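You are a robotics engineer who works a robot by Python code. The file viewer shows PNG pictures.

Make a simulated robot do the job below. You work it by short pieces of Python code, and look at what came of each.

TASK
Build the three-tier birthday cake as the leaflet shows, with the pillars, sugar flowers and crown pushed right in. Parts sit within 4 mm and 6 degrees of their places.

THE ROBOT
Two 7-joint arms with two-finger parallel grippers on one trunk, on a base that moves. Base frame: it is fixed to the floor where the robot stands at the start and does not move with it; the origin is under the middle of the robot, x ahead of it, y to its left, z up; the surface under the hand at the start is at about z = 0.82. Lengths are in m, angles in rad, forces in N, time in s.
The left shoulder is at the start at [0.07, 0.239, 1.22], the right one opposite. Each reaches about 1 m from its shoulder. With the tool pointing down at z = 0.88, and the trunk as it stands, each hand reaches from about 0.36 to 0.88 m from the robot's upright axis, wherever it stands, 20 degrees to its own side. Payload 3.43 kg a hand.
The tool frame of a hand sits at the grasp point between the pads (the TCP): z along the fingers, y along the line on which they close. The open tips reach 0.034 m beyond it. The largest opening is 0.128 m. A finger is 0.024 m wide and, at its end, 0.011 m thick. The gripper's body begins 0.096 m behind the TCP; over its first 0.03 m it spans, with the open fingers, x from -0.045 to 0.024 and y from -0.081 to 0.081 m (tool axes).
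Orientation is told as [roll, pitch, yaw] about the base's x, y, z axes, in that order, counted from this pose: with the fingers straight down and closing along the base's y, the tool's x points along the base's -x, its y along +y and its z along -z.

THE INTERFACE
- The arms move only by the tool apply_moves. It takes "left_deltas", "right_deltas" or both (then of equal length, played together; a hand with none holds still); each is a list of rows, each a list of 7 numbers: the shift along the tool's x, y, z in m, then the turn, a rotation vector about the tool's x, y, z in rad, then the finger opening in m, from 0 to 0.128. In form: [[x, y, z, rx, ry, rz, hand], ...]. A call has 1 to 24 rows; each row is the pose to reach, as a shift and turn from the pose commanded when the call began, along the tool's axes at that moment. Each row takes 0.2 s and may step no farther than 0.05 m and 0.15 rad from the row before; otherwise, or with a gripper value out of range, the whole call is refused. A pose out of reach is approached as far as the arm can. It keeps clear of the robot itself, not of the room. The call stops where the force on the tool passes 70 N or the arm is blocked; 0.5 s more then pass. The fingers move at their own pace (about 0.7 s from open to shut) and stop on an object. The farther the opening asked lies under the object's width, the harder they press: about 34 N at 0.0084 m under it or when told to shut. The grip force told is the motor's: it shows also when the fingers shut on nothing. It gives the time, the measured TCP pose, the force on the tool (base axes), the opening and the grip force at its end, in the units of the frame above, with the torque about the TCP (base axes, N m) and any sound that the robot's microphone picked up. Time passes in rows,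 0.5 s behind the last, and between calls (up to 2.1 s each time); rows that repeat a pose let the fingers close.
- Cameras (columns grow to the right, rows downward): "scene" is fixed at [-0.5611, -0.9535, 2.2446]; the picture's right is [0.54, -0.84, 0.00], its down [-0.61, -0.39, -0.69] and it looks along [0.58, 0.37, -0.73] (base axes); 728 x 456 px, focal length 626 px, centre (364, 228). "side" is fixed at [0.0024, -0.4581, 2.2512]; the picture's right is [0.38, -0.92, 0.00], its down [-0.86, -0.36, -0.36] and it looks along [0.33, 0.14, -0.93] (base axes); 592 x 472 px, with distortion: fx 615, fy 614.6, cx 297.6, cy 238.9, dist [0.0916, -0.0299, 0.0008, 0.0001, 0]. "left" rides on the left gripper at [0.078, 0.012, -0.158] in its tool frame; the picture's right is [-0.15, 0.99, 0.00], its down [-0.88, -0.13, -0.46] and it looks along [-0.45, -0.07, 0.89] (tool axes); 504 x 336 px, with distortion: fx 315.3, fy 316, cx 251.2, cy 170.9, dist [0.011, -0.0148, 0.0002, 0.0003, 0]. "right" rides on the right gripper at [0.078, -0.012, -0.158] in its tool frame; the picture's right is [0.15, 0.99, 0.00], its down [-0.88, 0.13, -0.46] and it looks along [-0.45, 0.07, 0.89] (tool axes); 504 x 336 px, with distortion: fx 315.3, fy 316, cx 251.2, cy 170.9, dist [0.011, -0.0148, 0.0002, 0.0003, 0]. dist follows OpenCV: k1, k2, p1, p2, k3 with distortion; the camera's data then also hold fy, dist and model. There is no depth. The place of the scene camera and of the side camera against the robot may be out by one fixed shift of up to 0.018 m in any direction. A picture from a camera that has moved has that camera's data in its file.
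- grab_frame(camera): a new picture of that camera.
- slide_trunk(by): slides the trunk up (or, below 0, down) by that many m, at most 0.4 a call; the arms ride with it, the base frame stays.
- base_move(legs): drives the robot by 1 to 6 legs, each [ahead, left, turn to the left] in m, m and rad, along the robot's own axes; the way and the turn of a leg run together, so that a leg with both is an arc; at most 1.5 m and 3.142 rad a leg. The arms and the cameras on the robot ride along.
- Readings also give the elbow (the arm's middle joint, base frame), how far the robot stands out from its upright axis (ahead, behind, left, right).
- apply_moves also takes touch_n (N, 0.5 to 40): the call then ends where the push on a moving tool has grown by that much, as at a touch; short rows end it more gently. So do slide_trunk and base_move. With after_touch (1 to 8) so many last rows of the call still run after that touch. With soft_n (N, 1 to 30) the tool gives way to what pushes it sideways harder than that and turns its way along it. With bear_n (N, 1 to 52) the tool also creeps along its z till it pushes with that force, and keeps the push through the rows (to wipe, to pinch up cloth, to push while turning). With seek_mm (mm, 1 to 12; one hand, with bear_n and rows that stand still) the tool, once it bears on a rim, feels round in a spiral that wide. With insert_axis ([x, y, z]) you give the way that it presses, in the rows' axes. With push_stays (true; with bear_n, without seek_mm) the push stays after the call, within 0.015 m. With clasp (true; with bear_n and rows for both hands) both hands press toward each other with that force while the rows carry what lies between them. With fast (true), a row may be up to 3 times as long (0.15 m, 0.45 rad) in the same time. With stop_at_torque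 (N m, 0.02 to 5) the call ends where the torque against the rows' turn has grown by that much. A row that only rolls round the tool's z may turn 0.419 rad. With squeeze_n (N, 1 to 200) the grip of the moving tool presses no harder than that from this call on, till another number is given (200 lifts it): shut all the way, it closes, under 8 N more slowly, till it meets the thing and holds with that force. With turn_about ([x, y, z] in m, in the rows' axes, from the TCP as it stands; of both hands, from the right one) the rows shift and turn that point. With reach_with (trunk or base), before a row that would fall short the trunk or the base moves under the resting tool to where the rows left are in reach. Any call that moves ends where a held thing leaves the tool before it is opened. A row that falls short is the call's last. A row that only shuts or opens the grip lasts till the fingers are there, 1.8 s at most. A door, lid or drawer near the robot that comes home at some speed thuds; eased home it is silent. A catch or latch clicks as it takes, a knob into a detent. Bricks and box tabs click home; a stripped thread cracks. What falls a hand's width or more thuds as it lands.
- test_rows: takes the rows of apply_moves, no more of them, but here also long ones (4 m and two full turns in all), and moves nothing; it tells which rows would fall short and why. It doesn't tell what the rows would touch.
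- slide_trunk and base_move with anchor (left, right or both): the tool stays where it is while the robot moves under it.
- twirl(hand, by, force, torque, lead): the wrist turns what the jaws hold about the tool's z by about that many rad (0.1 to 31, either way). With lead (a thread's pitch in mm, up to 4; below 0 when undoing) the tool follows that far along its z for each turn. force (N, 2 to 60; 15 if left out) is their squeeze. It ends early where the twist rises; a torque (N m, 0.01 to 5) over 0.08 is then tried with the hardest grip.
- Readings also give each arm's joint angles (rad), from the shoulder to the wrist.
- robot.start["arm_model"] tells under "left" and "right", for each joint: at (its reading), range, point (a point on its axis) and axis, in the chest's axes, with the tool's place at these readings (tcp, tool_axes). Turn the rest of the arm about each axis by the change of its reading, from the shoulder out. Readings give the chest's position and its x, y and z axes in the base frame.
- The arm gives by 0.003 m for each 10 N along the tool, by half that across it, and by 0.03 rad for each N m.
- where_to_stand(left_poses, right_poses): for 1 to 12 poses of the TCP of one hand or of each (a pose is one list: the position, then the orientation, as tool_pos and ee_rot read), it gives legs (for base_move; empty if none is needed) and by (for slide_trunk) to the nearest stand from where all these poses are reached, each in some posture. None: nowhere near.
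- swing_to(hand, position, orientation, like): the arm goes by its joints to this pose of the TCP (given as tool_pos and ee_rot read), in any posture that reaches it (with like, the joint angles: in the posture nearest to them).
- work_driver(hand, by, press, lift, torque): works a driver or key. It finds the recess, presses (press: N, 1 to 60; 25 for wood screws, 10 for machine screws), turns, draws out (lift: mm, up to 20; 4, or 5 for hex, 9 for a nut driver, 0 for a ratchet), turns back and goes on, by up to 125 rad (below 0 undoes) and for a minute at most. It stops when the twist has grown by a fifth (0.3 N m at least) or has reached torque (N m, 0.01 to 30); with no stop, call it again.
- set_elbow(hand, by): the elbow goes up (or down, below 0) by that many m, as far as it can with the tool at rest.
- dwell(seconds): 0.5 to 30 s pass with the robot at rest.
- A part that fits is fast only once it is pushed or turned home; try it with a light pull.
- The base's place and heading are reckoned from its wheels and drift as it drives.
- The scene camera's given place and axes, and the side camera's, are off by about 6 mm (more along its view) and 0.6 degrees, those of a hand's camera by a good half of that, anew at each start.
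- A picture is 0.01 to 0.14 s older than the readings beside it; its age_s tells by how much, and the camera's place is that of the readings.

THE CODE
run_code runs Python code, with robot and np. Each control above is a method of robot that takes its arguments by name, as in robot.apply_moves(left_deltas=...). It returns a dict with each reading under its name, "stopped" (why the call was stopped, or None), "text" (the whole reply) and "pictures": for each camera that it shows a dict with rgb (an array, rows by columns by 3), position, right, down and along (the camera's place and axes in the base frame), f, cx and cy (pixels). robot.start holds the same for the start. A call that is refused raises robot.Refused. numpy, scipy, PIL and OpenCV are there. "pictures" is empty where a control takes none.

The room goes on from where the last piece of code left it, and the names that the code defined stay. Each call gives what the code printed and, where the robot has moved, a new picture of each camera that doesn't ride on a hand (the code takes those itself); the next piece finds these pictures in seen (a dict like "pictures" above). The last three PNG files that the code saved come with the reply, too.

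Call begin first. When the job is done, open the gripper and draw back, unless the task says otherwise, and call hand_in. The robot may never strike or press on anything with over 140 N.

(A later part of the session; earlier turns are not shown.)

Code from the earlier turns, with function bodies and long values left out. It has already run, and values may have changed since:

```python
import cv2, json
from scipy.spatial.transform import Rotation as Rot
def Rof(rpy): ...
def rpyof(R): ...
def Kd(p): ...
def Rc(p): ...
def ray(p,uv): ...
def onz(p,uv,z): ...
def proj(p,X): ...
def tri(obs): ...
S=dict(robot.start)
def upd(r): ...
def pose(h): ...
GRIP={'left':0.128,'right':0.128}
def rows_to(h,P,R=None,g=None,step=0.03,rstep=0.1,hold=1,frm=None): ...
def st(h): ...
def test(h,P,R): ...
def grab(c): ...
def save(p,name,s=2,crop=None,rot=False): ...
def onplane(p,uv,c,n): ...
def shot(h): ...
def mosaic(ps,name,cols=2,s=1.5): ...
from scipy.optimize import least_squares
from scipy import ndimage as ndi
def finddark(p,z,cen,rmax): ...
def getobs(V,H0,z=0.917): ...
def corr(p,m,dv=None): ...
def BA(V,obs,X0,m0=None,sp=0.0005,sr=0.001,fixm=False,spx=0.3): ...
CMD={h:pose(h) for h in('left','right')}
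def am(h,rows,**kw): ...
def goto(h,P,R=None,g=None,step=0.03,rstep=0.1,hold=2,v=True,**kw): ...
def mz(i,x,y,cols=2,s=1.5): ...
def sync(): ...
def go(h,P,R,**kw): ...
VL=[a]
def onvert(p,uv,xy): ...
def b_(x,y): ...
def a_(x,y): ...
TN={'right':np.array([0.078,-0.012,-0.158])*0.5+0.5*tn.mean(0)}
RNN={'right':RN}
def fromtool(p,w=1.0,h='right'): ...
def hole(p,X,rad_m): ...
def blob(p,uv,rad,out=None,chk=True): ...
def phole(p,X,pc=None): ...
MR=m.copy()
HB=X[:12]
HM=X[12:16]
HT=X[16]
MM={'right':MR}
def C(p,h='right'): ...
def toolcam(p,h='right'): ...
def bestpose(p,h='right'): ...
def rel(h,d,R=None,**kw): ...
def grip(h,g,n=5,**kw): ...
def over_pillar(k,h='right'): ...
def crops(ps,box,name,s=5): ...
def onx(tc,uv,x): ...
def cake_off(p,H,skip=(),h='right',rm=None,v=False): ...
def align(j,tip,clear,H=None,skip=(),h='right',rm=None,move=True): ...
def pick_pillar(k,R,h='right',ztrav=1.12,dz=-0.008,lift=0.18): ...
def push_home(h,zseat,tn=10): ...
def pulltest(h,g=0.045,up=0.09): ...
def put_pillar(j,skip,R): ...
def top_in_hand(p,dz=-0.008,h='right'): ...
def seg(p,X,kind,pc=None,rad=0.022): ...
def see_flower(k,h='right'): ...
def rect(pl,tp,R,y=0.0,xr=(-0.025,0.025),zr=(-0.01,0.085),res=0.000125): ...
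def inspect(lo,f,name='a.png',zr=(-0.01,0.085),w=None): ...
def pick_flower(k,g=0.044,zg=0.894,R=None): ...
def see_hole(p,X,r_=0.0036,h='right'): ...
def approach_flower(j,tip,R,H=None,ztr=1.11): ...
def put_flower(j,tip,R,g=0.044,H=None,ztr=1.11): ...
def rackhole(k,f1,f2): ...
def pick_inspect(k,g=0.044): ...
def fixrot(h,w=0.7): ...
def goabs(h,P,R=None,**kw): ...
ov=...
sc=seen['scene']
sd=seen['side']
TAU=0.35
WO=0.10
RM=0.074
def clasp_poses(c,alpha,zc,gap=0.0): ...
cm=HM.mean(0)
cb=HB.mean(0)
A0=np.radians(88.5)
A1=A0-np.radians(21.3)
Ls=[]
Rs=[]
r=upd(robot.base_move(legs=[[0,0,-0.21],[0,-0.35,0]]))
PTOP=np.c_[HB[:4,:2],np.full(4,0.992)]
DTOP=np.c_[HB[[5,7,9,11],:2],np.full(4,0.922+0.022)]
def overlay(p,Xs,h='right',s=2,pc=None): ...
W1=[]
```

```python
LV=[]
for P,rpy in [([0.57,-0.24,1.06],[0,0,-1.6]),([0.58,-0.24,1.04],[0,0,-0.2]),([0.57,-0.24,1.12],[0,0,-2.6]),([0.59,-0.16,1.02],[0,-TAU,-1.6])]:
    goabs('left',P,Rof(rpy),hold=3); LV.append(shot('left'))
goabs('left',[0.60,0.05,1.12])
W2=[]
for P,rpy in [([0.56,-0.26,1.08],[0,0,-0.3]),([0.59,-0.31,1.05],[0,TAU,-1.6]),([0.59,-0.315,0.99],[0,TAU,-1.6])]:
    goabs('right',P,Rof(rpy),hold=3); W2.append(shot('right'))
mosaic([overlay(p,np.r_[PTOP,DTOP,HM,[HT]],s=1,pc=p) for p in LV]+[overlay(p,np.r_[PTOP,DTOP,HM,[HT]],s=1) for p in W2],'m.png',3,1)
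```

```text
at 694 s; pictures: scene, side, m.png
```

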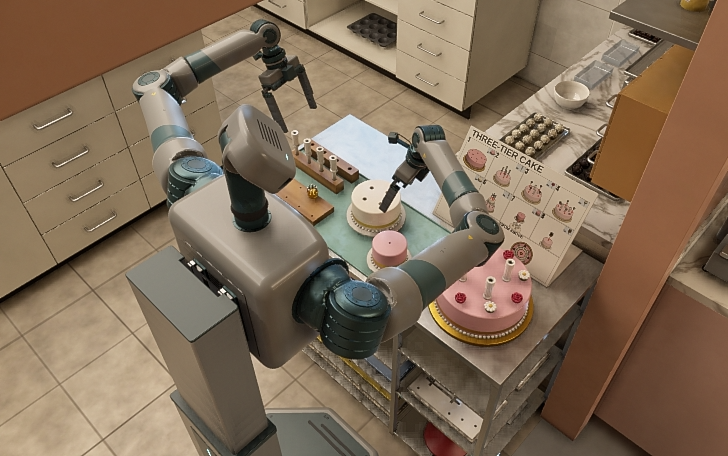

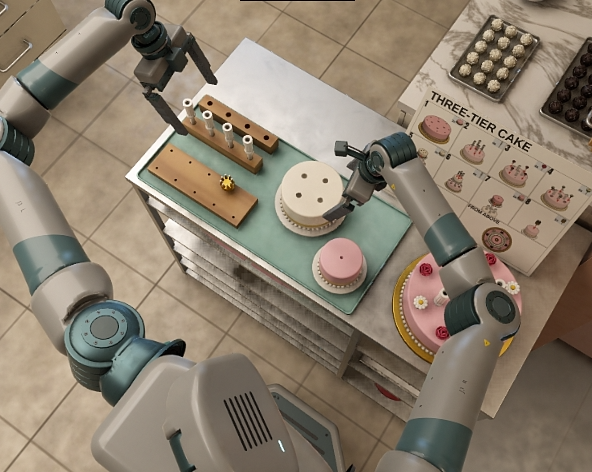

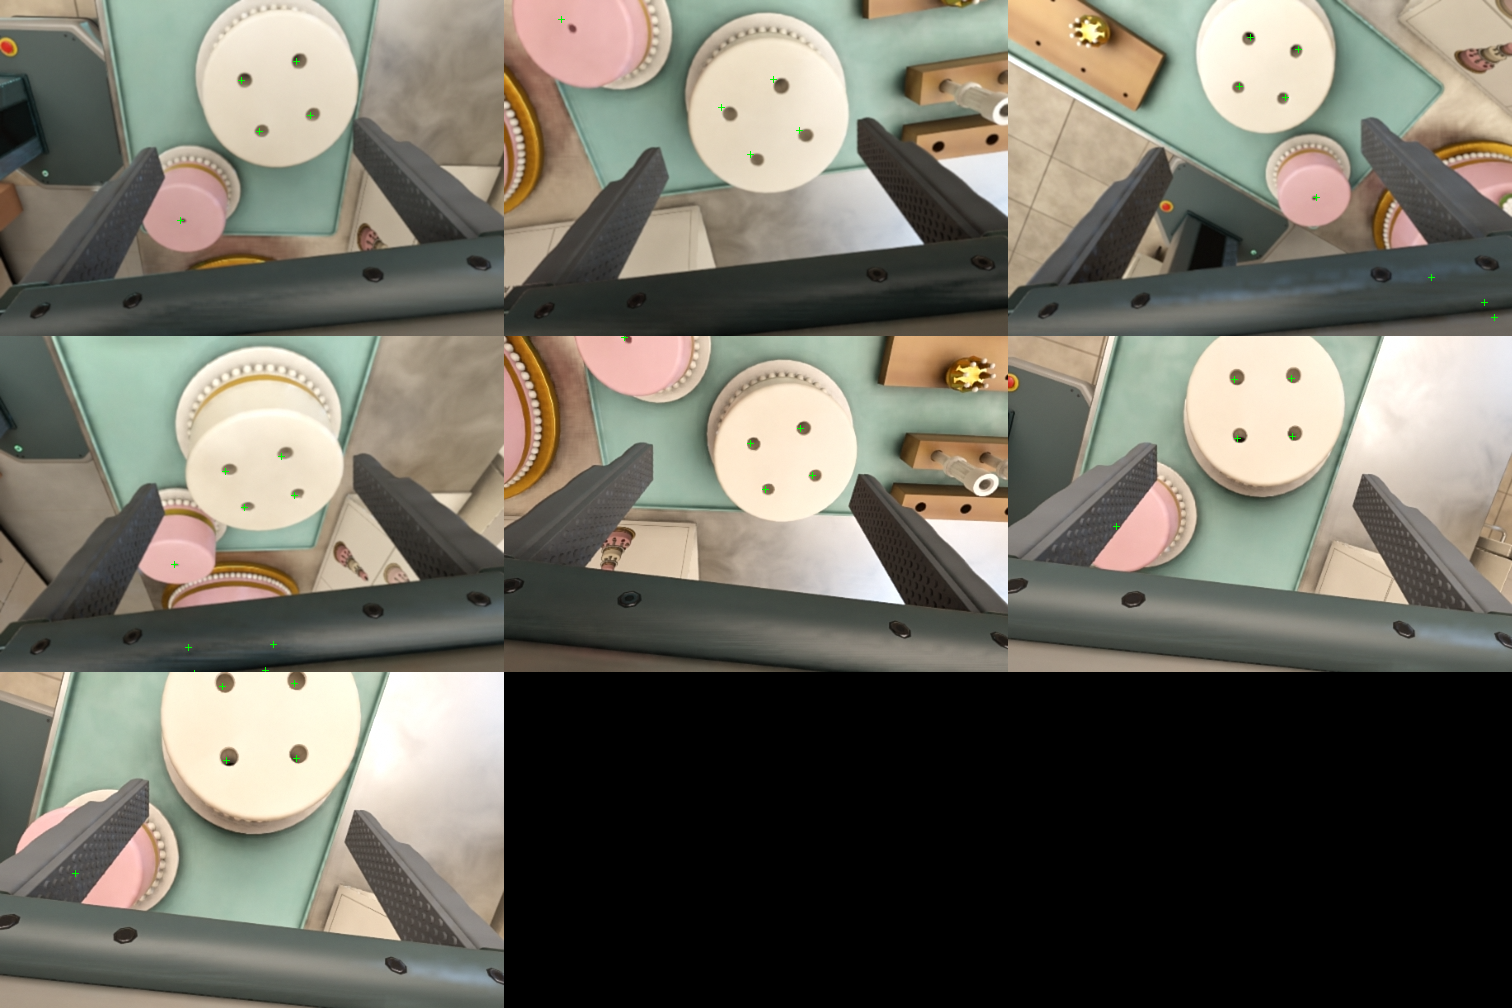

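```python
def near_blob(p,pc,X,r_,tol=14,pillar=False):
    z=(X-pc['position'])@pc['along']
    if z<0.05: return None
    uv=proj(pc,X); s=315/z
    if not(3<uv[0]<500 and 3<uv[1]<332): return None
    g=p['rgb'].astype(np.float32)@np.array([.3,.5,.2],np.float32); sg=r_*s*0.6
    d=cv2.GaussianBlur(g,(0,0),sg*1.8)-cv2.GaussianBlur(g,(0,0),sg)
    yy,xx=np.mgrid[:336,:504]; d[np.hypot(xx-uv[0],yy-uv[1])>tol]=-1e9; y,x=np.unravel_index(d.argmax(),d.shape)
    if d[y,x]<8: return None
    b=blob(p,(x,y),r_*s,out=r_*s*1.55 if pillar else r_*s+3.5,chk=not pillar)
    if b is None or not(1.65*r_<b[1]/s<2.6*r_): return None
    return b[0]
X0=np.r_[PTOP,HM,[HT],DTOP]; RAD=[0.0055]*4+[0.007]*4+[0.0035]
def obs_of(V,X0,h='right',raw=False,tol=10,idx=None):
    o=[]
    for i,p in enumerate(V):
        pc=p if raw else C(p,h)
        for j,X in enumerate(X0):
            if idx is not None and j not in idx: continue
            if j<9: uv=near_blob(p,pc,X,RAD[j],tol,j<4)
            else:
                z=(X-pc['position'])@pc['along']; b=seg(p,X,'d',pc,rad=0.011) if z>0.05 else None
                uv=b[0] if b and 0.0075<b[1]<0.012 else None
            if uv is not None: o.append((i,j,uv))
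    return o
oR=obs_of(W1,X0,idx=[0,1,2,3,9,10,11,12])+[(i+3,j,uv) for i,j,uv in obs_of(W2,X0,idx=[4,5,6,7,8])]
print([(i,j) for i,j,_ in oR])
m,dv,X1,rms,_=BA([fromtool(p,0.5) for p in W1+W2],oR,X0,m0=MR,fixm=True); print(rms,dv); print(np.c_[X1,(X1-X0)*1000])
allL=LV+VL
TN['left']=0.5*np.array([0.078,0.012,-0.158])+0.5*np.mean([p['tR'].T@(p['position']-p['tp']) for p in allL],0); RNN['left']=Rot.from_matrix([p['tR'].T@Rc(p) for p in allL]).mean().as_matrix()
oL=obs_of(LV,X1,raw=True,tol=14,idx=[4,5,6,7,8]); print([(i,j) for i,j,_ in oL])
VLf=[fromtool(p,0.5,'left') for p in LV]
def fL(x):
    dv=x[6:].reshape(-1,6)
    return np.r_[np.concatenate([(proj(corr(VLf[i],x[:6],dv[i]),X1[j])-uv)/(0.3 if j<8 else 1.5) for i,j,uv in oL]),(dv/([0.0006]*3+[0.001]*3)).ravel(),x[:6]/([0.003]*3+[0.006]*3)]
s=least_squares(fL,np.zeros(6+6*4),x_scale=0.001); print(s.x.reshape(-1,6),np.sqrt(np.mean(s.fun[:2*len(oL)]**2))); MM['left']=s.x[:6]
```

```text
[(0, 0), (0, 3), (0, 11), (0, 12), (1, 0), (1, 3), (1, 11), (1, 12), (2, 0), (2, 1), (2, 2), (2, 3), (2, 9), (2, 10), (2, 11), (2, 12), (3, 4), (3, 5), (3, 6), (3, 7), (4, 4), (4, 5), (4, 6), (4, 7), (5, 6), (5, 7)]
0.04720497495677118 [[-0.0002 -0.0002 -0.     -0.0003  0.0003 -0.0001]
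 [ 0.0001 -0.     -0.     -0.     -0.0002 -0.    ]
 [ 0.0001  0.0002  0.0001  0.0002 -0.0001  0.0001]
 [ 0.0001  0.0002  0.0001  0.0002 -0.0002  0.    ]
 [-0.      0.     -0.      0.      0.      0.    ]
 [-0.0001 -0.0002 -0.     -0.0002  0.0001 -0.    ]]
[[ 0.4292 -0.6766  0.9922  3.9911  2.5374  0.2247]
 [ 0.4468 -0.5958  0.9928  3.6082  3.0522  0.806 ]
 [ 0.5263 -0.6139  0.9933  2.8714  2.9232  1.2732]
 [ 0.5091 -0.6938  0.9928  3.6582  3.3737  0.8101]
 [ 0.564  -0.2115  0.9205  1.3697  3.496  -3.1481]
 [ 0.6155 -0.2036  0.9219  1.8136  3.7819 -2.87  ]
 [ 0.6236 -0.2552  0.9217  1.7269  3.4561 -2.0335]
 [ 0.5722 -0.2633  0.9207  1.5536  3.1623 -2.4082]
 [ 0.4603 -0.3647  0.9109  0.      0.      0.    ]
 [ 0.423  -0.5594  0.9446  3.3069  2.2888  0.6337]
 [ 0.5635 -0.5903  0.9456  2.8197  2.7291  1.5858]
 [ 0.5327 -0.7311  0.9452  3.6898  3.2614  1.2419]
 [ 0.3923 -0.7004  0.9442  4.1892  2.3766  0.2168]]
[(0, 4), (0, 5), (0, 6), (0, 7), (1, 4), (1, 5), (1, 6), (1, 7), (1, 8), (2, 4), (2, 5), (2, 6), (2, 7), (3, 4), (3, 5), (3, 6), (3, 7)]
[[-0.0028 -0.0013 -0.004   0.0056  0.0017 -0.0005]
 [-0.0003  0.0002 -0.0002  0.0002  0.0002 -0.    ]
 [-0.001  -0.0001  0.0004 -0.0003  0.0008  0.    ]
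 [-0.0001 -0.0006  0.0001 -0.0006  0.0002  0.0002]
 [ 0.0001 -0.0007 -0.     -0.0003 -0.0003 -0.0001]] 0.7854888797861904
at 694 s; pictures: none, as the robot has not moved
```

```python
PTOP=X1[:4].copy(); HM2=X1[4:8].copy(); DTOP=X1[9:].copy(); PTOP[:,2]=PTOP[:,2].mean(); HM2[:,2]=0.9222
def sq(H):
    c=H.mean(0); z=(H[:,0]-c[0])+1j*(H[:,1]-c[1]); return c,np.degrees(np.angle((z**4).sum())/4)%90,np.abs(z).mean()
print(sq(PTOP),sq(DTOP),sq(HM2))
cm=HM2.mean(0); ZC=0.888
for h in('left','right'): grip(h,WO,n=3,squeeze_n=200)
l,r=clasp_poses(cm,A0,0.97,0.014); goabs('right',*r); goabs('left',l[0]+[0,0,0.06],l[1]); goabs('left',*l)
l,r=clasp_poses(cm,A0,ZC,0.012); goabs('right',*r,step=0.01); goabs('left',*l,step=0.01)
print(st('left'));print(st('right')); print(l[0],r[0])
cl0=shot('left'); cr0=shot('right'); mosaic([overlay(cl0,HM2,'left',1.5),overlay(cr0,HM2,'right',1.5)],'m.png',2,1)
print(S['left_joint angles'],S['right_joint angles'],S['left_elbow'],S['right_elbow'])
```

```text
(array([ 0.4778, -0.645 ,  0.9928]), np.float64(32.661624564261345), np.float64(0.05790567334628187)) (array([ 0.4779, -0.6453,  0.9449]), np.float64(32.65500419731905), np.float64(0.10183437401528136)) (array([ 0.5938, -0.2334,  0.9222]), np.float64(53.89559876196941), np.float64(0.03692276531126356))
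left p=[ 0.5964 -0.1435  0.9172] rpy=[ 0.001 -0.35  -1.595] F=[-0.7, -0.7, 0.6] T=[0.0, -0.03, -0.02] w=0.1 gf=0.1 t=707.5 stop=None
right p=[ 0.5914 -0.3214  0.9163] rpy=[ 0.     0.349 -1.595] F=[1.6, -0.3, 0.4] T=[0.0, -0.01, 0.0] w=0.0998 gf=0.0 t=707.5 stop=None
[ 0.5962 -0.1439  0.9158] [ 0.5915 -0.3228  0.9158]
[1.011, 0.965, -1.236, 1.613, 1.513, -1.204, -0.841] [1.15, -0.002, -1.349, 1.103, -1.815, 1.295, -0.726] [0.3438, 0.1552, 1.1923] [0.3431, -0.6364, 1.158]
at 708 s; pictures: scene, side, m.png
```

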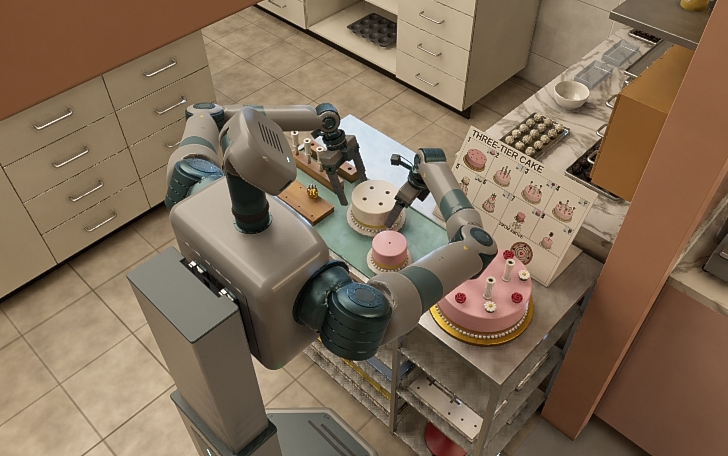

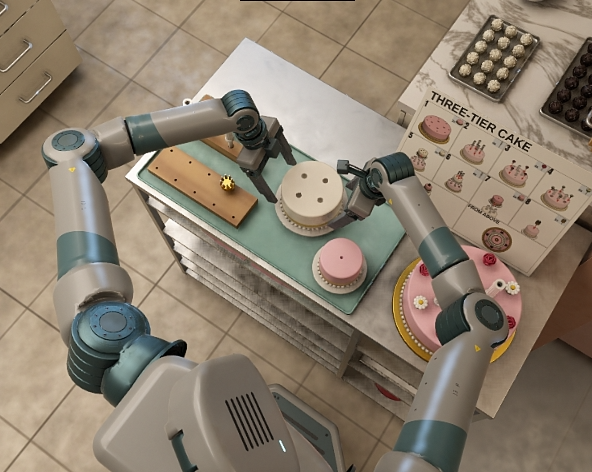

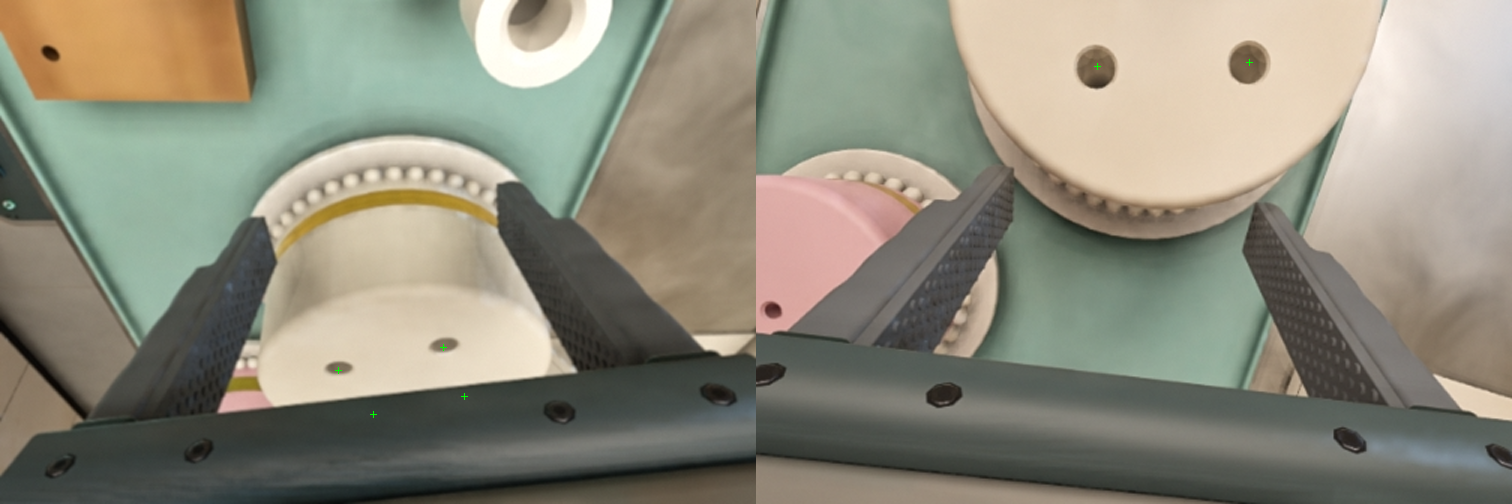

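```python
def rigid_rows(c,ways,frm=None):
    # ways: list of (shift world, rotvec world) about pivot c
    out={}
    for h in('left','right'):
        p0,R=(CMD if frm is None else frm)[h]; rows=[]
        for d,rv in ways:
            Q=Rot.from_rotvec(rv).as_matrix(); p=c+np.array(d)+Q@(p0-c)
            rows.append([float(x) for x in np.r_[R.T@(p-p0),R.T@np.array(rv),GRIP[h]]])
        out[h+'_deltas']=rows
    return out
cbn=PTOP.mean(0); dyaw=np.radians(32.66-53.8); c=np.r_[cm[:2],ZC]; D=np.r_[(cbn-cm)[:2],0]
print(robot.test_rows(**rigid_rows(c,[([0,0,0.19],[0,0,0]),(D+[0,0,0.19],[0,0,dyaw]),(D+[0,0,0.15],[0,0,dyaw])]))['text'])
def am2(rows,show=True,**kw):
    r=upd(robot.apply_moves(**rows,**kw))
    for h in('left','right'):
        GRIP[h]=rows[h+'_deltas'][-1][6]
        p0,Rr=CMD[h]; l=np.array(rows[h+'_deltas'][-1]); pn=p0+Rr@l[:3]; Rn=Rr@Rot.from_rotvec(l[3:6]).as_matrix()
        CMD[h]=pose(h) if (r['stopped'] or 'bear_n' in kw) else (pn,Rn)
    ex=[l for l in r['text'].split('\n') if l.strip() and not any(l.startswith(x) for x in ('left_','right_','time','trunk travel','robot x','stands out','chest','right joints','left joints'))]
    if ex: print('  >>',' | '.join(ex))
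    if show: print(st('left')[:140]); print(st('right')[:140])
    return r
def squeeze(dl,dr,n=3,hold=3,**kw):
    e=pose('left')[0]-pose('right')[0]; e[2]=0; e/=np.linalg.norm(e); rows={}
    for h,d in(('left',-e*dl),('right',e*dr)):
        v=CMD[h][1].T@d; rows[h+'_deltas']=[[float(x) for x in np.r_[v*min(i/n,1),0,0,0,GRIP[h]]] for i in range(1,n+hold+1)]
    return am2(rows,**kw)
squeeze(0.008,0.007,n=4)
for i in range(6):
    squeeze(0.0012,0.0012,n=2)
    if S['left_ft_force'][1]>2.5 and S['right_ft_force'][1]<-2.5: break
cl1=shot('left'); cr1=shot('right'); mosaic([overlay(cl1,HM2,'left',1.5),overlay(cr1,HM2,'right',1.5)],'m.png',2,1)
```

```text
every row is in reach
left p=[ 0.5978 -0.1506  0.9161] rpy=[ 0.001 -0.35  -1.595] F=[-0.2, 0.4, 0.3] T=[-0.01, 0.02, -0.03] w=0.1 gf=0.1 t=709.0 stop=None
right p=[ 0.5917 -0.3157  0.9184] rpy=[ 0.     0.349 -1.595] F=[0.0, -0.1, 0.9] T=[0.01, 0.03, 0.02] w=0.0998 gf=0.1 t=709.0 stop=None
left p=[ 0.5971 -0.1544  0.9179] rpy=[ 0.001 -0.35  -1.595] F=[-0.1, -1.4, -0.6] T=[-0.01, 0.0, 0.01] w=0.1 gf=0.0 t=710.1 stop=None
right p=[ 0.5916 -0.3143  0.9178] rpy=[ 0.     0.349 -1.595] F=[0.1, -0.2, 0.2] T=[-0.01, -0.02, 0.02] w=0.0998 gf=0.1 t=710.1 stop=None
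left p=[ 0.5967 -0.1547  0.9176] rpy=[ 0.001 -0.35  -1.595] F=[0.5, 0.0, 0.6] T=[-0.02, 0.01, -0.01] w=0.1 gf=0.0 t=711.2 stop=None
right p=[ 0.5925 -0.3137  0.9178] rpy=[ 0.     0.349 -1.595] F=[0.8, 0.1, -0.6] T=[0.02, 0.05, 0.01] w=0.0998 gf=0.1 t=711.2 stop=None
left p=[ 0.597  -0.154   0.9166] rpy=[ 0.001 -0.35  -1.595] F=[0.0, 0.2, 0.2] T=[0.01, 0.01, -0.05] w=0.1 gf=0.0 t=712.3 stop=None
right p=[ 0.5904 -0.3114  0.9169] rpy=[ 0.     0.349 -1.595] F=[-0.1, -0.2, 0.8] T=[-0.02, -0.03, 0.02] w=0.0998 gf=0.1 t=712.3 stop=None
left p=[ 0.5956 -0.157   0.9163] rpy=[ 0.001 -0.35  -1.595] F=[-0.5, 0.4, -0.3] T=[0.02, -0.01, -0.02] w=0.1001 gf=0.2 t=713.4 stop=None
right p=[ 0.5926 -0.3118  0.9174] rpy=[ 0.     0.349 -1.595] F=[-0.4, 0.7, 0.7] T=[0.01, -0.01, 0.02] w=0.0998 gf=0.0 t=713.4 stop=None
left p=[ 0.5967 -0.158   0.9169] rpy=[-0.001 -0.348 -1.597] F=[-1.2, 3.0, 1.9] T=[0.1, 0.17, -0.28] w=0.1003 gf=0.8 t=714.5 stop=None
right p=[ 0.5914 -0.3106  0.9173] rpy=[ 0.002  0.348 -1.599] F=[1.2, -1.7, 0.1] T=[-0.06, -0.1, -0.11] w=0.1001 gf=0.1 t=714.5 stop=None
left p=[ 0.5965 -0.1585  0.9168] rpy=[ 0.003 -0.349 -1.595] F=[0.8, 4.1, 0.5] T=[0.13, -0.01, -0.06] w=0.1004 gf=0.7 t=715.6 stop=None
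right p=[ 0.5916 -0.3102  0.9173] rpy=[ 0.     0.347 -1.598] F=[0.0, -1.4, -0.9] T=[-0.09, 0.0, -0.05] w=0.1001 gf=1.0 t=715.6 stop=None
at 716 s; pictures: scene, side, m.png
```

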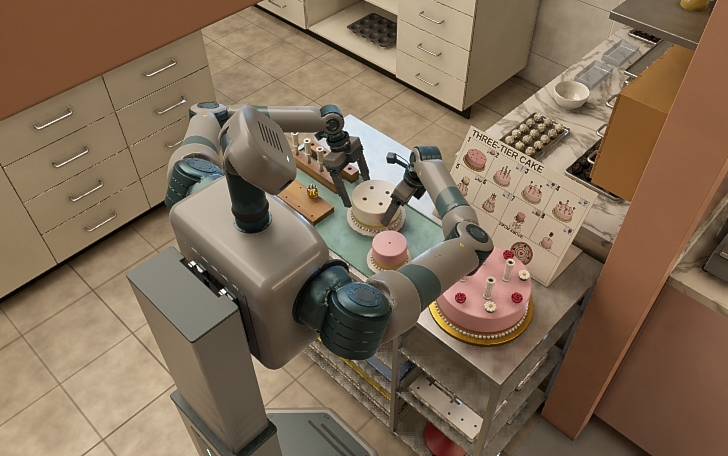

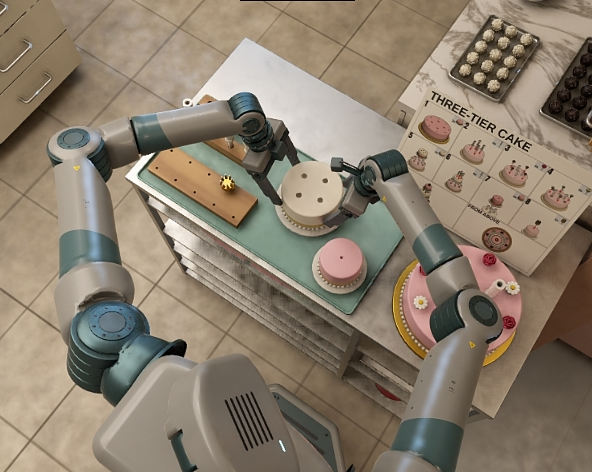

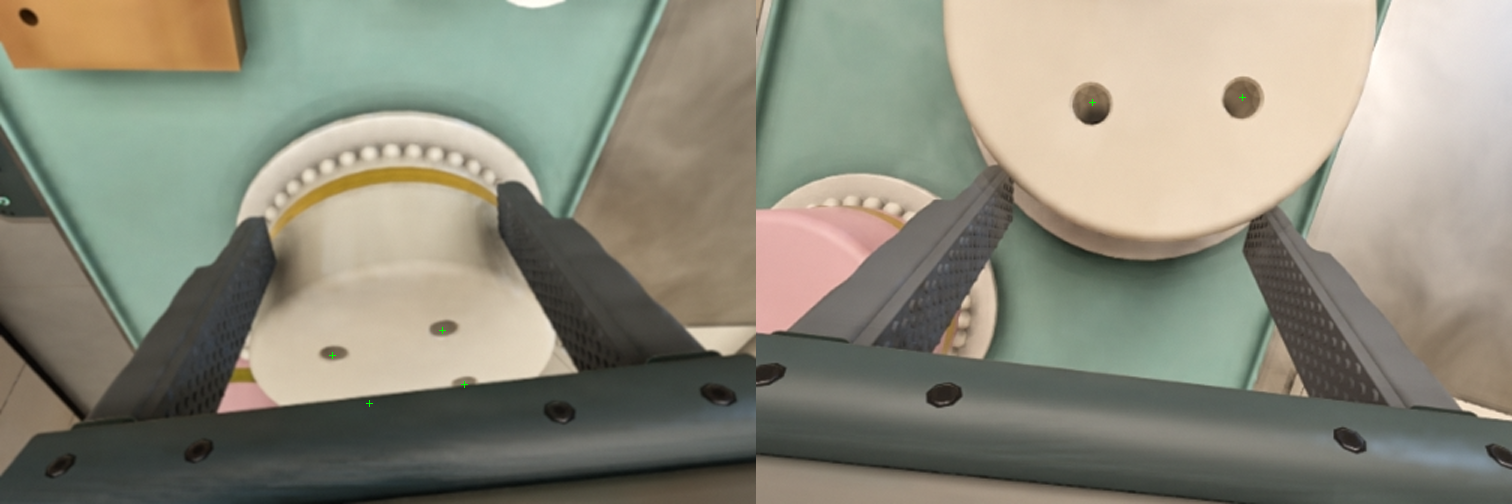

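```python
def middle():
    pl,Rl=pose('left'); pr,Rr=pose('right'); return 0.5*(pl+Rl@[-0.012,0,0.034]+pr+Rr@[0.012,0,0.034])
def carry(d,rv=(0,0,0),step=0.01,rstep=0.03,hold=3,F=14,smooth=False,**kw):
    d=np.array(d,float); rv=np.array(rv,float); n=int(max(1,np.ceil(np.linalg.norm(d)/step),np.ceil(np.linalg.norm(rv)/rstep)))
    fr=np.arange(1,n+1)/n
    if smooth: fr=0.5-0.5*np.cos(np.pi*fr)
    fr=list(fr)+[1]*hold; assert len(fr)<=24
    rows={h+'_deltas':[[float(x) for x in np.r_[pose(h)[1].T@d*f,pose(h)[1].T@rv*f,GRIP[h]]] for f in fr] for h in('left','right')}
    pr,Rr=pose('right')
    return am2(rows,clasp=True,bear_n=F,turn_about=[float(x) for x in Rr.T@(middle()-pr)],**kw)
r=carry([0,0,0],hold=10); cr2=shot('right')
r=carry([0,0,0.008],step=0.0015,hold=5); cr3=shot('right'); cl3=shot('left')
upd(robot.dwell(seconds=1)); print(st('left'));print(st('right'))
mosaic([cl1,cr1,cl3,cr3],'m.png')
```

```text
left p=[ 0.597  -0.1592  0.9177] rpy=[ 0.001 -0.335 -1.595] F=[-0.1, 13.0, 1.4] T=[0.37, 0.01, -0.1] w=0.1006 gf=2.1 t=718.0 stop=None
right p=[ 0.5931 -0.3093  0.9165] rpy=[-0.002  0.331 -1.595] F=[-0.9, -13.3, 2.2] T=[-0.32, 0.06, 0.18] w=0.1008 gf=3.3 t=718.0 stop=None
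left p=[ 0.5973 -0.1616  0.9224] rpy=[-0.001 -0.33  -1.593] F=[-1.1, 13.4, -4.8] T=[0.46, -0.04, -0.05] w=0.1009 gf=3.7 t=720.4 stop=None
right p=[ 0.5927 -0.3037  0.9225] rpy=[-0.003  0.329 -1.6  ] F=[-0.2, -12.8, -4.5] T=[-0.41, 0.05, -0.03] w=0.1009 gf=4.0 t=720.4 stop=None
left p=[ 0.597  -0.1633  0.9219] rpy=[-0.001 -0.332 -1.592] F=[-0.1, 10.1, -3.5] T=[0.4, -0.06, -0.02] w=0.1008 gf=2.8 t=721.4 stop=None
right p=[ 0.5922 -0.3032  0.923 ] rpy=[-0.003  0.329 -1.6  ] F=[-0.4, -11.2, -3.9] T=[-0.4, 0.03, -0.05] w=0.1008 gf=3.2 t=721.4 stop=None
at 721 s; pictures: scene, side, m.png
```

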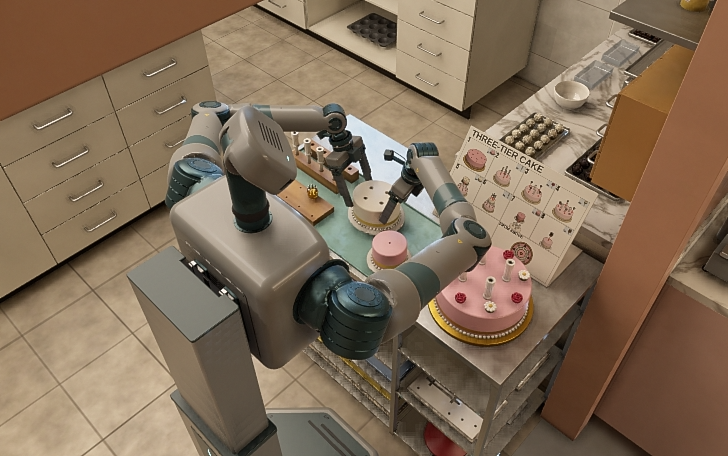

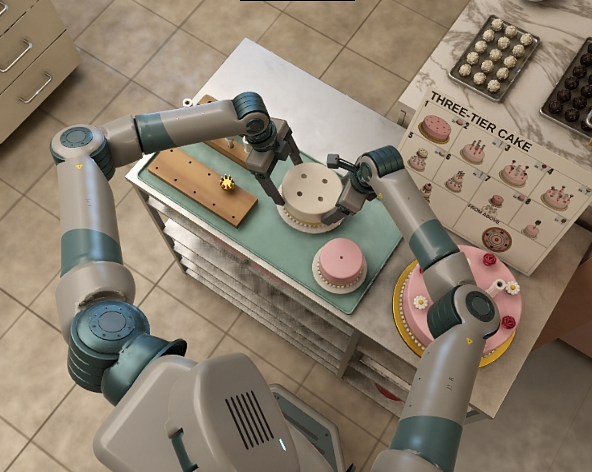

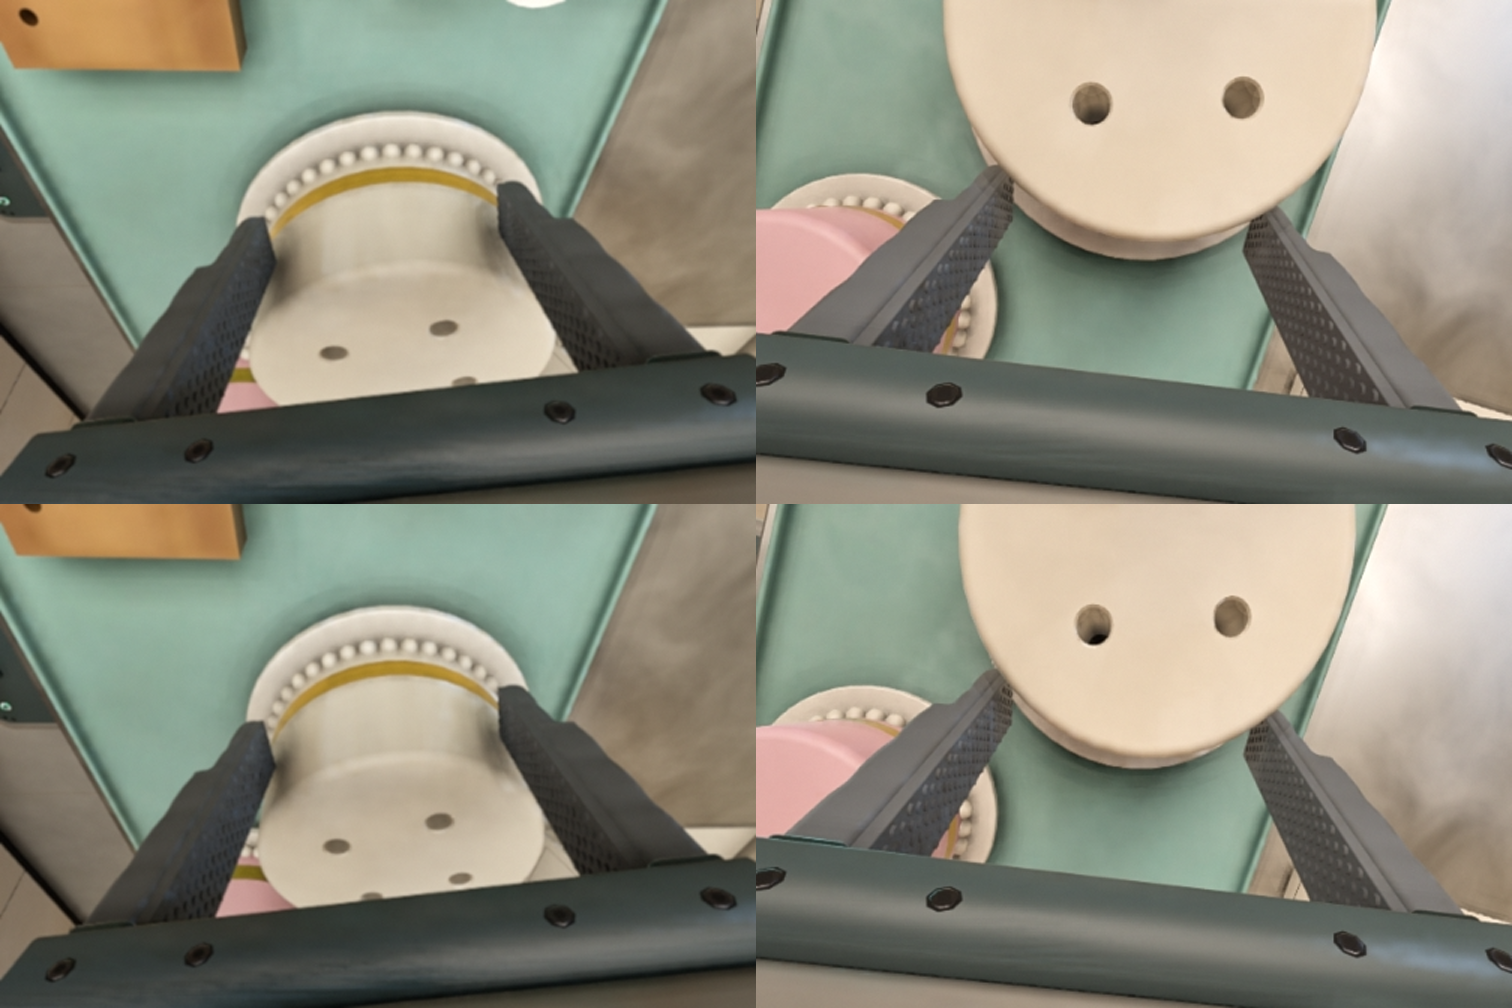

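```python
def two_holes(p,h,uvs,rads):
    pc=C(p,h); b=[blob(p,uv,r_,out=r_+4,chk=False)[0] for uv,r_ in zip(uvs,rads)]
    for z in np.arange(0.90,1.2,0.0002):
        A=[onz(pc,u,z) for u in b]
        if np.linalg.norm(A[0]-A[1])<0.0520: break
    return np.array(A),b
for nm,p,uv in(('cr1',cr1,[mz(1,1092,104),mz(1,1243,98)]),('cr2',cr2,[mz(1,1092,110),mz(1,1240,103)]),('cr3',cr3,[mz(3,1094,625),mz(3,1232,616)])):
    A,b=two_holes(p,'right',uv,[13,13]); print(nm,A.ravel(),b,bestpose(p)[0],p['age_s'])
cr4=shot('right'); cl4=shot('left')
A,b=two_holes(cr4,'right',[mz(3,1094,625),mz(3,1232,616)],[13,13]); print(A.ravel(),b,bestpose(cr4)[0])
mosaic([cr1,cr2,cr3,cr4],'m.png')
save(seen['side'],'a.png',6,(250,130,400,260))
```

```text
cr1 [ 0.5722 -0.2638  0.9234  0.6235 -0.2556  0.9234] [array([223.4402,  68.4557]), array([324.1669,  64.6035])] [ 0.5922 -0.3108  0.9176] 0.048
cr2 [ 0.5727 -0.2632  0.9202  0.6241 -0.2549  0.9202] [array([222.5491,  71.3491]), array([321.9276,  67.6181])] [ 0.5933 -0.3091  0.9173] 0.051
cr3 [ 0.5735 -0.2609  0.9124  0.6247 -0.2518  0.9124] [array([224.8248,  79.7227]), array([316.7148,  74.4641])] [ 0.593  -0.3045  0.9228] 0.054
[ 0.5739 -0.2605  0.9074  0.6251 -0.2513  0.9074] [array([226.0469,  82.3673]), array([315.3288,  76.8835])] [ 0.5928 -0.3034  0.9228]
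at 721 s; pictures: m.png, a.png
```

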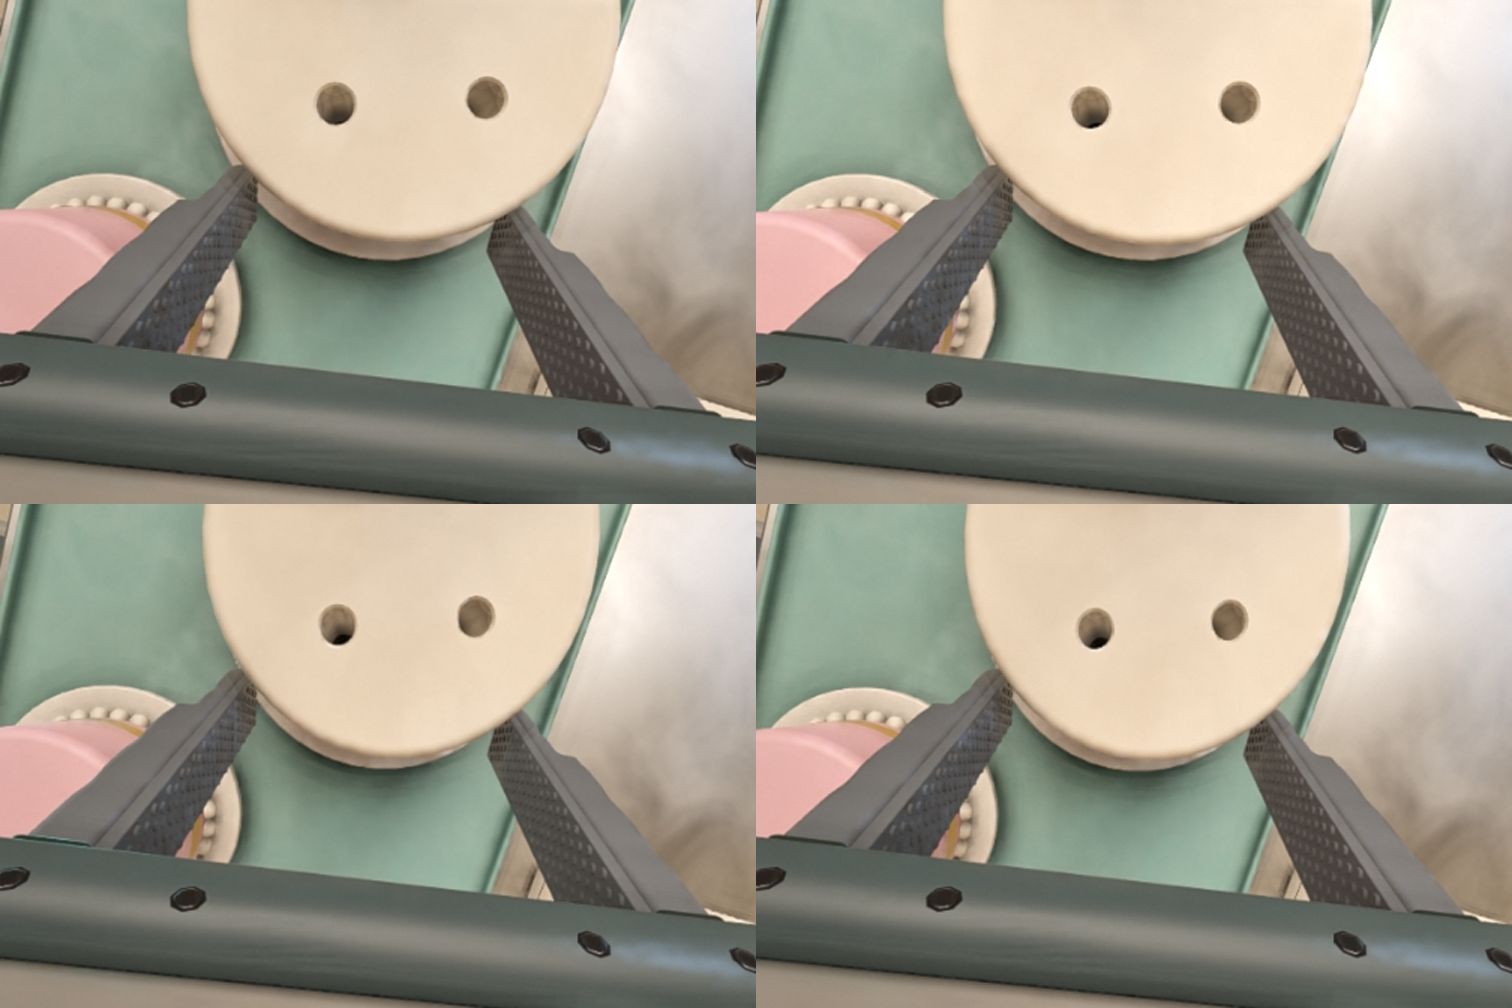

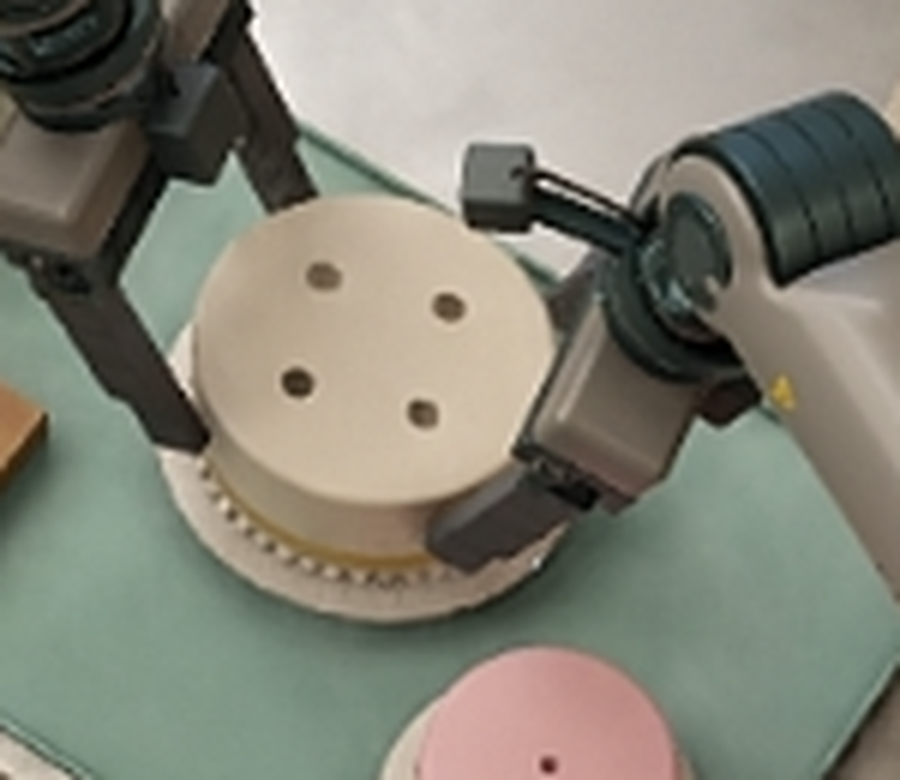

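```python
sync(); c=middle()
am2(rigid_rows(c,[([0,0,-0.007*min(i/3,1)],[0,0,0]) for i in range(1,5)]))
squeeze(-0.018,-0.018,n=4,hold=2)
cr5=shot('right')
upd(robot.dwell(seconds=3)); cr6=shot('right'); cl6=shot('left')
mosaic([cr0,cr5,cr6,cl6],'m.png')
for p in(cr0,cr5,cr6):
    pc=C(p); b=[near_blob(p,pc,HM2[j],0.007,12) for j in(3,2)]
    A=np.array([onz(pc,u,0.9232) for u in b]); print(A.ravel(),np.linalg.norm(A[0]-A[1]))
```

```text
left p=[ 0.5966 -0.1634  0.9214] rpy=[ 0.003 -0.342 -1.593] F=[1.5, 12.6, 6.1] T=[0.22, 0.1, -0.05] w=0.1019 gf=6.7 t=722.4 stop=None
right p=[ 0.5919 -0.3036  0.9225] rpy=[ 0.     0.335 -1.599] F=[-0.7, -13.8, 7.7] T=[-0.22, 0.05, -0.08] w=0.102 gf=6.5 t=722.4 stop=None
  >> stopped in row 5 (left hand): the held thing left the tool; the commanded pose is now the measured one
left p=[ 0.595  -0.1577  0.9176] rpy=[-0.002 -0.35  -1.591] F=[0.2, 2.5, 0.3] T=[0.04, -0.03, 0.11] w=0.0999 gf=0.4 t=723.7 stop=stopped in 
right p=[ 0.5924 -0.3112  0.9193] rpy=[ 0.001  0.349 -1.597] F=[0.4, -1.9, 0.4] T=[-0.02, -0.04, -0.09] w=0.1 gf=0.4 t=723.7 stop=stopped in
[ 0.5719 -0.2637  0.9232  0.6232 -0.2555  0.9232] 0.051951632684868486
[ 0.5731 -0.2637  0.9232  0.6241 -0.2553  0.9232] 0.05169557549163673
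[ 0.5724 -0.2637  0.9232  0.6241 -0.2552  0.9232] 0.05232508430452585
at 727 s; pictures: scene, side, m.png
```

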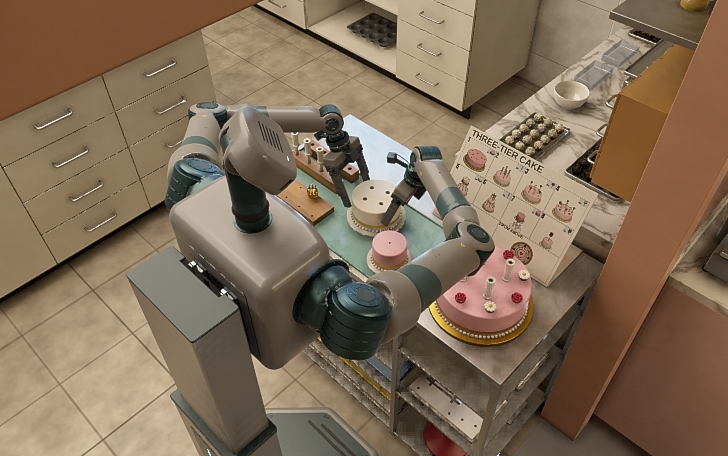

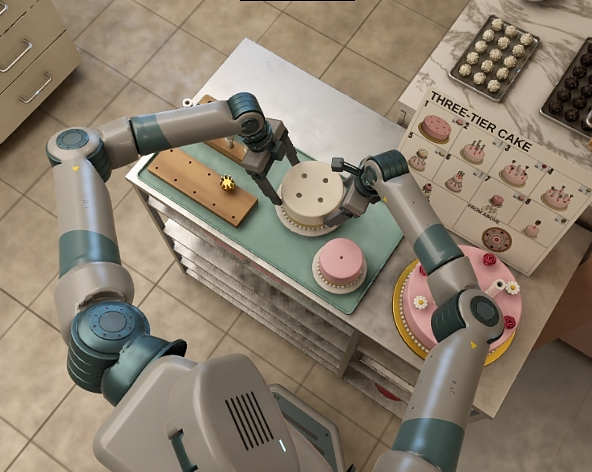

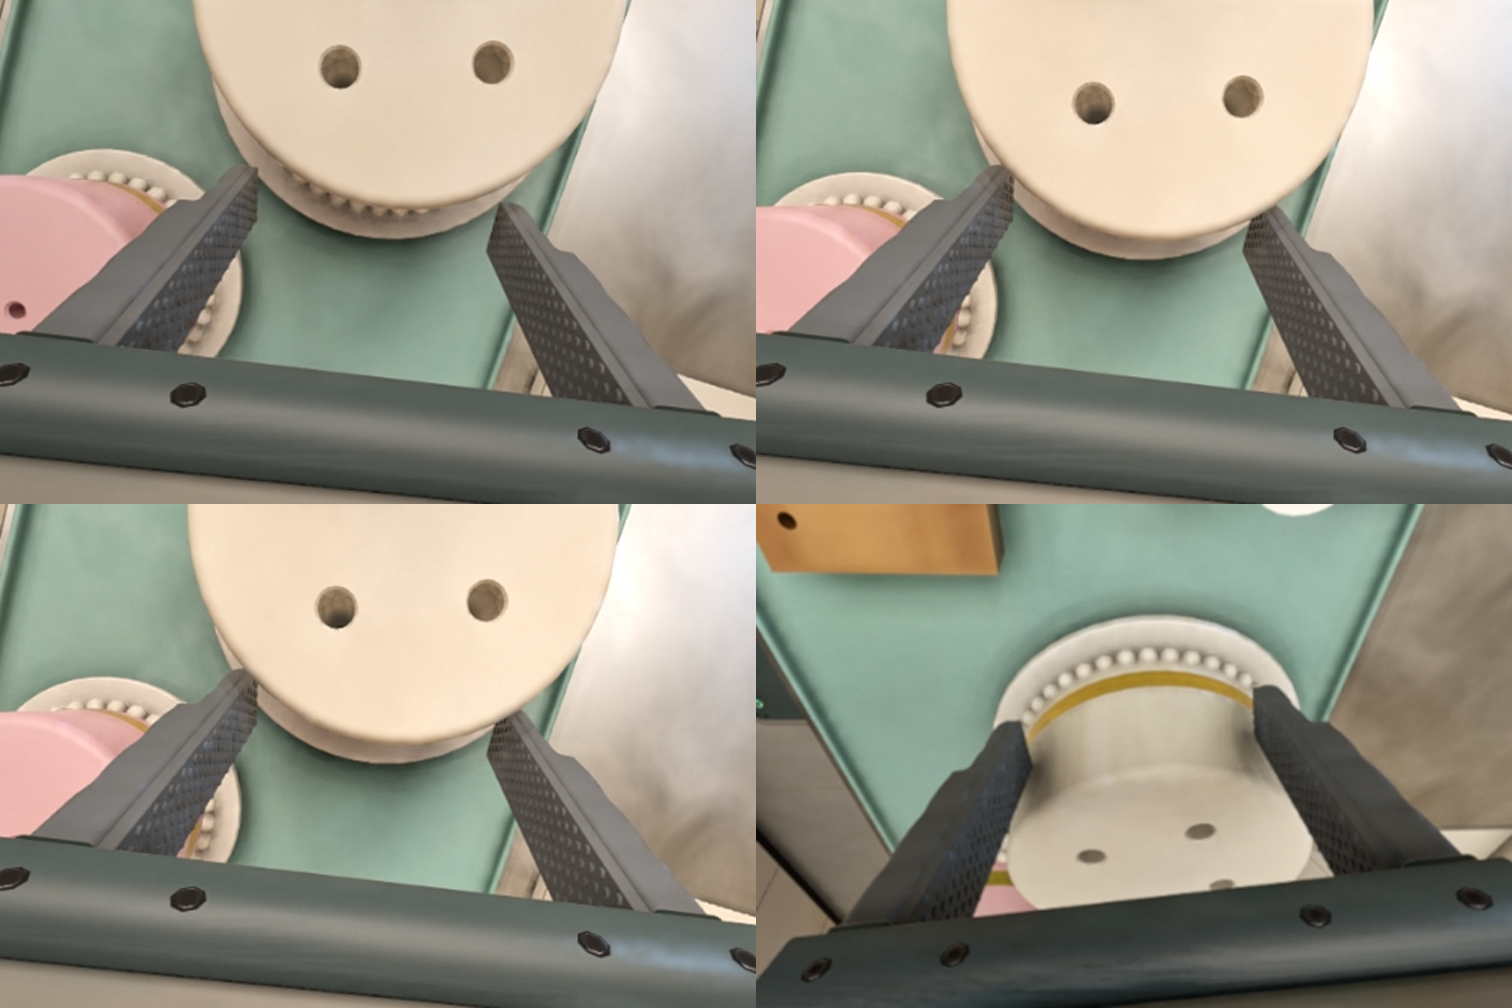

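```python
squeeze(-0.012,-0.012,n=3,hold=2)
for nm,p,uv in(('cl1',cl1,[mz(0,333,352),mz(0,443,328)]),('cl3',cl3,[mz(2,336,846),mz(2,439,821)]),('cl4',cl4,[mz(2,336,843),mz(2,439,819)]),('cl6',cl6,[mz(0,333,352),mz(0,443,328)])):
    pc=C(p,'left'); o=[]
    for u,j in zip(uv,(0,1)):
        g=p['rgb'].astype(float).mean(2); x,y=np.round(u).astype(int); w=g[y-7:y+8,x-13:x+14]; w=np.clip(np.median(w)*0.85-w,0,None); cy,cx=ndi.center_of_mass(w)
        O,v=ray(pc,(x-13+cx,y-7+cy)); o.append(O+v*(HM2[j,1]-O[1])/v[1])
    print(nm,np.array(o).ravel())
pc=C(cr0); print('tray rim',[onz(pc,mz(1,*q),0.835) for q in[(1248,390),(1290,272),(1350,110)]])
pc=C(cl0,'left'); print('tray rim',[onz(pc,mz(0,*q),0.835) for q in[(590,190),(668,0)]],'block',[onz(pc,mz(0,*q),0.848) for q in[(250,100),(36,98)]])
pc=C(cr0); print('top plate',[onz(pc,mz(1,*q),0.841) for q in[(998,280),(940,170),(870,149),(965,350)]])
```

```text
left p=[ 0.5941 -0.1442  0.9181] rpy=[ 0.001 -0.354 -1.596] F=[-0.1, 0.2, -0.1] T=[-0.04, 0.01, 0.01] w=0.1 gf=0.0 t=727.8 stop=None
right p=[ 0.5911 -0.3224  0.918 ] rpy=[ 0.     0.35  -1.596] F=[-0.7, -0.3, -0.1] T=[0.02, 0.03, -0.03] w=0.0999 gf=0.0 t=727.8 stop=None
cl1 [ 0.5643 -0.2115  0.921   0.6162 -0.2036  0.9209]
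cl3 [ 0.5679 -0.2115  0.9231  0.616  -0.2036  0.9227]
cl4 [ 0.568  -0.2115  0.9214  0.6151 -0.2036  0.9209]
cl6 [ 0.5648 -0.2115  0.9212  0.6166 -0.2036  0.9209]
tray rim [array([ 0.6714, -0.4054,  0.835 ]), array([ 0.6849, -0.3357,  0.835 ]), array([ 0.7035, -0.2459,  0.835 ])]
tray rim [array([ 0.7121, -0.2003,  0.835 ]), array([ 0.7278, -0.1017,  0.835 ])] block [array([ 0.5483, -0.1059,  0.848 ]), array([ 0.4612, -0.0883,  0.848 ])]
top plate [array([ 0.5278, -0.356 ,  0.841 ]), array([ 0.4944, -0.3028,  0.841 ]), array([ 0.4595, -0.2965,  0.841 ]), array([ 0.5136, -0.3956,  0.841 ])]
at 728 s; pictures: scene, side
```

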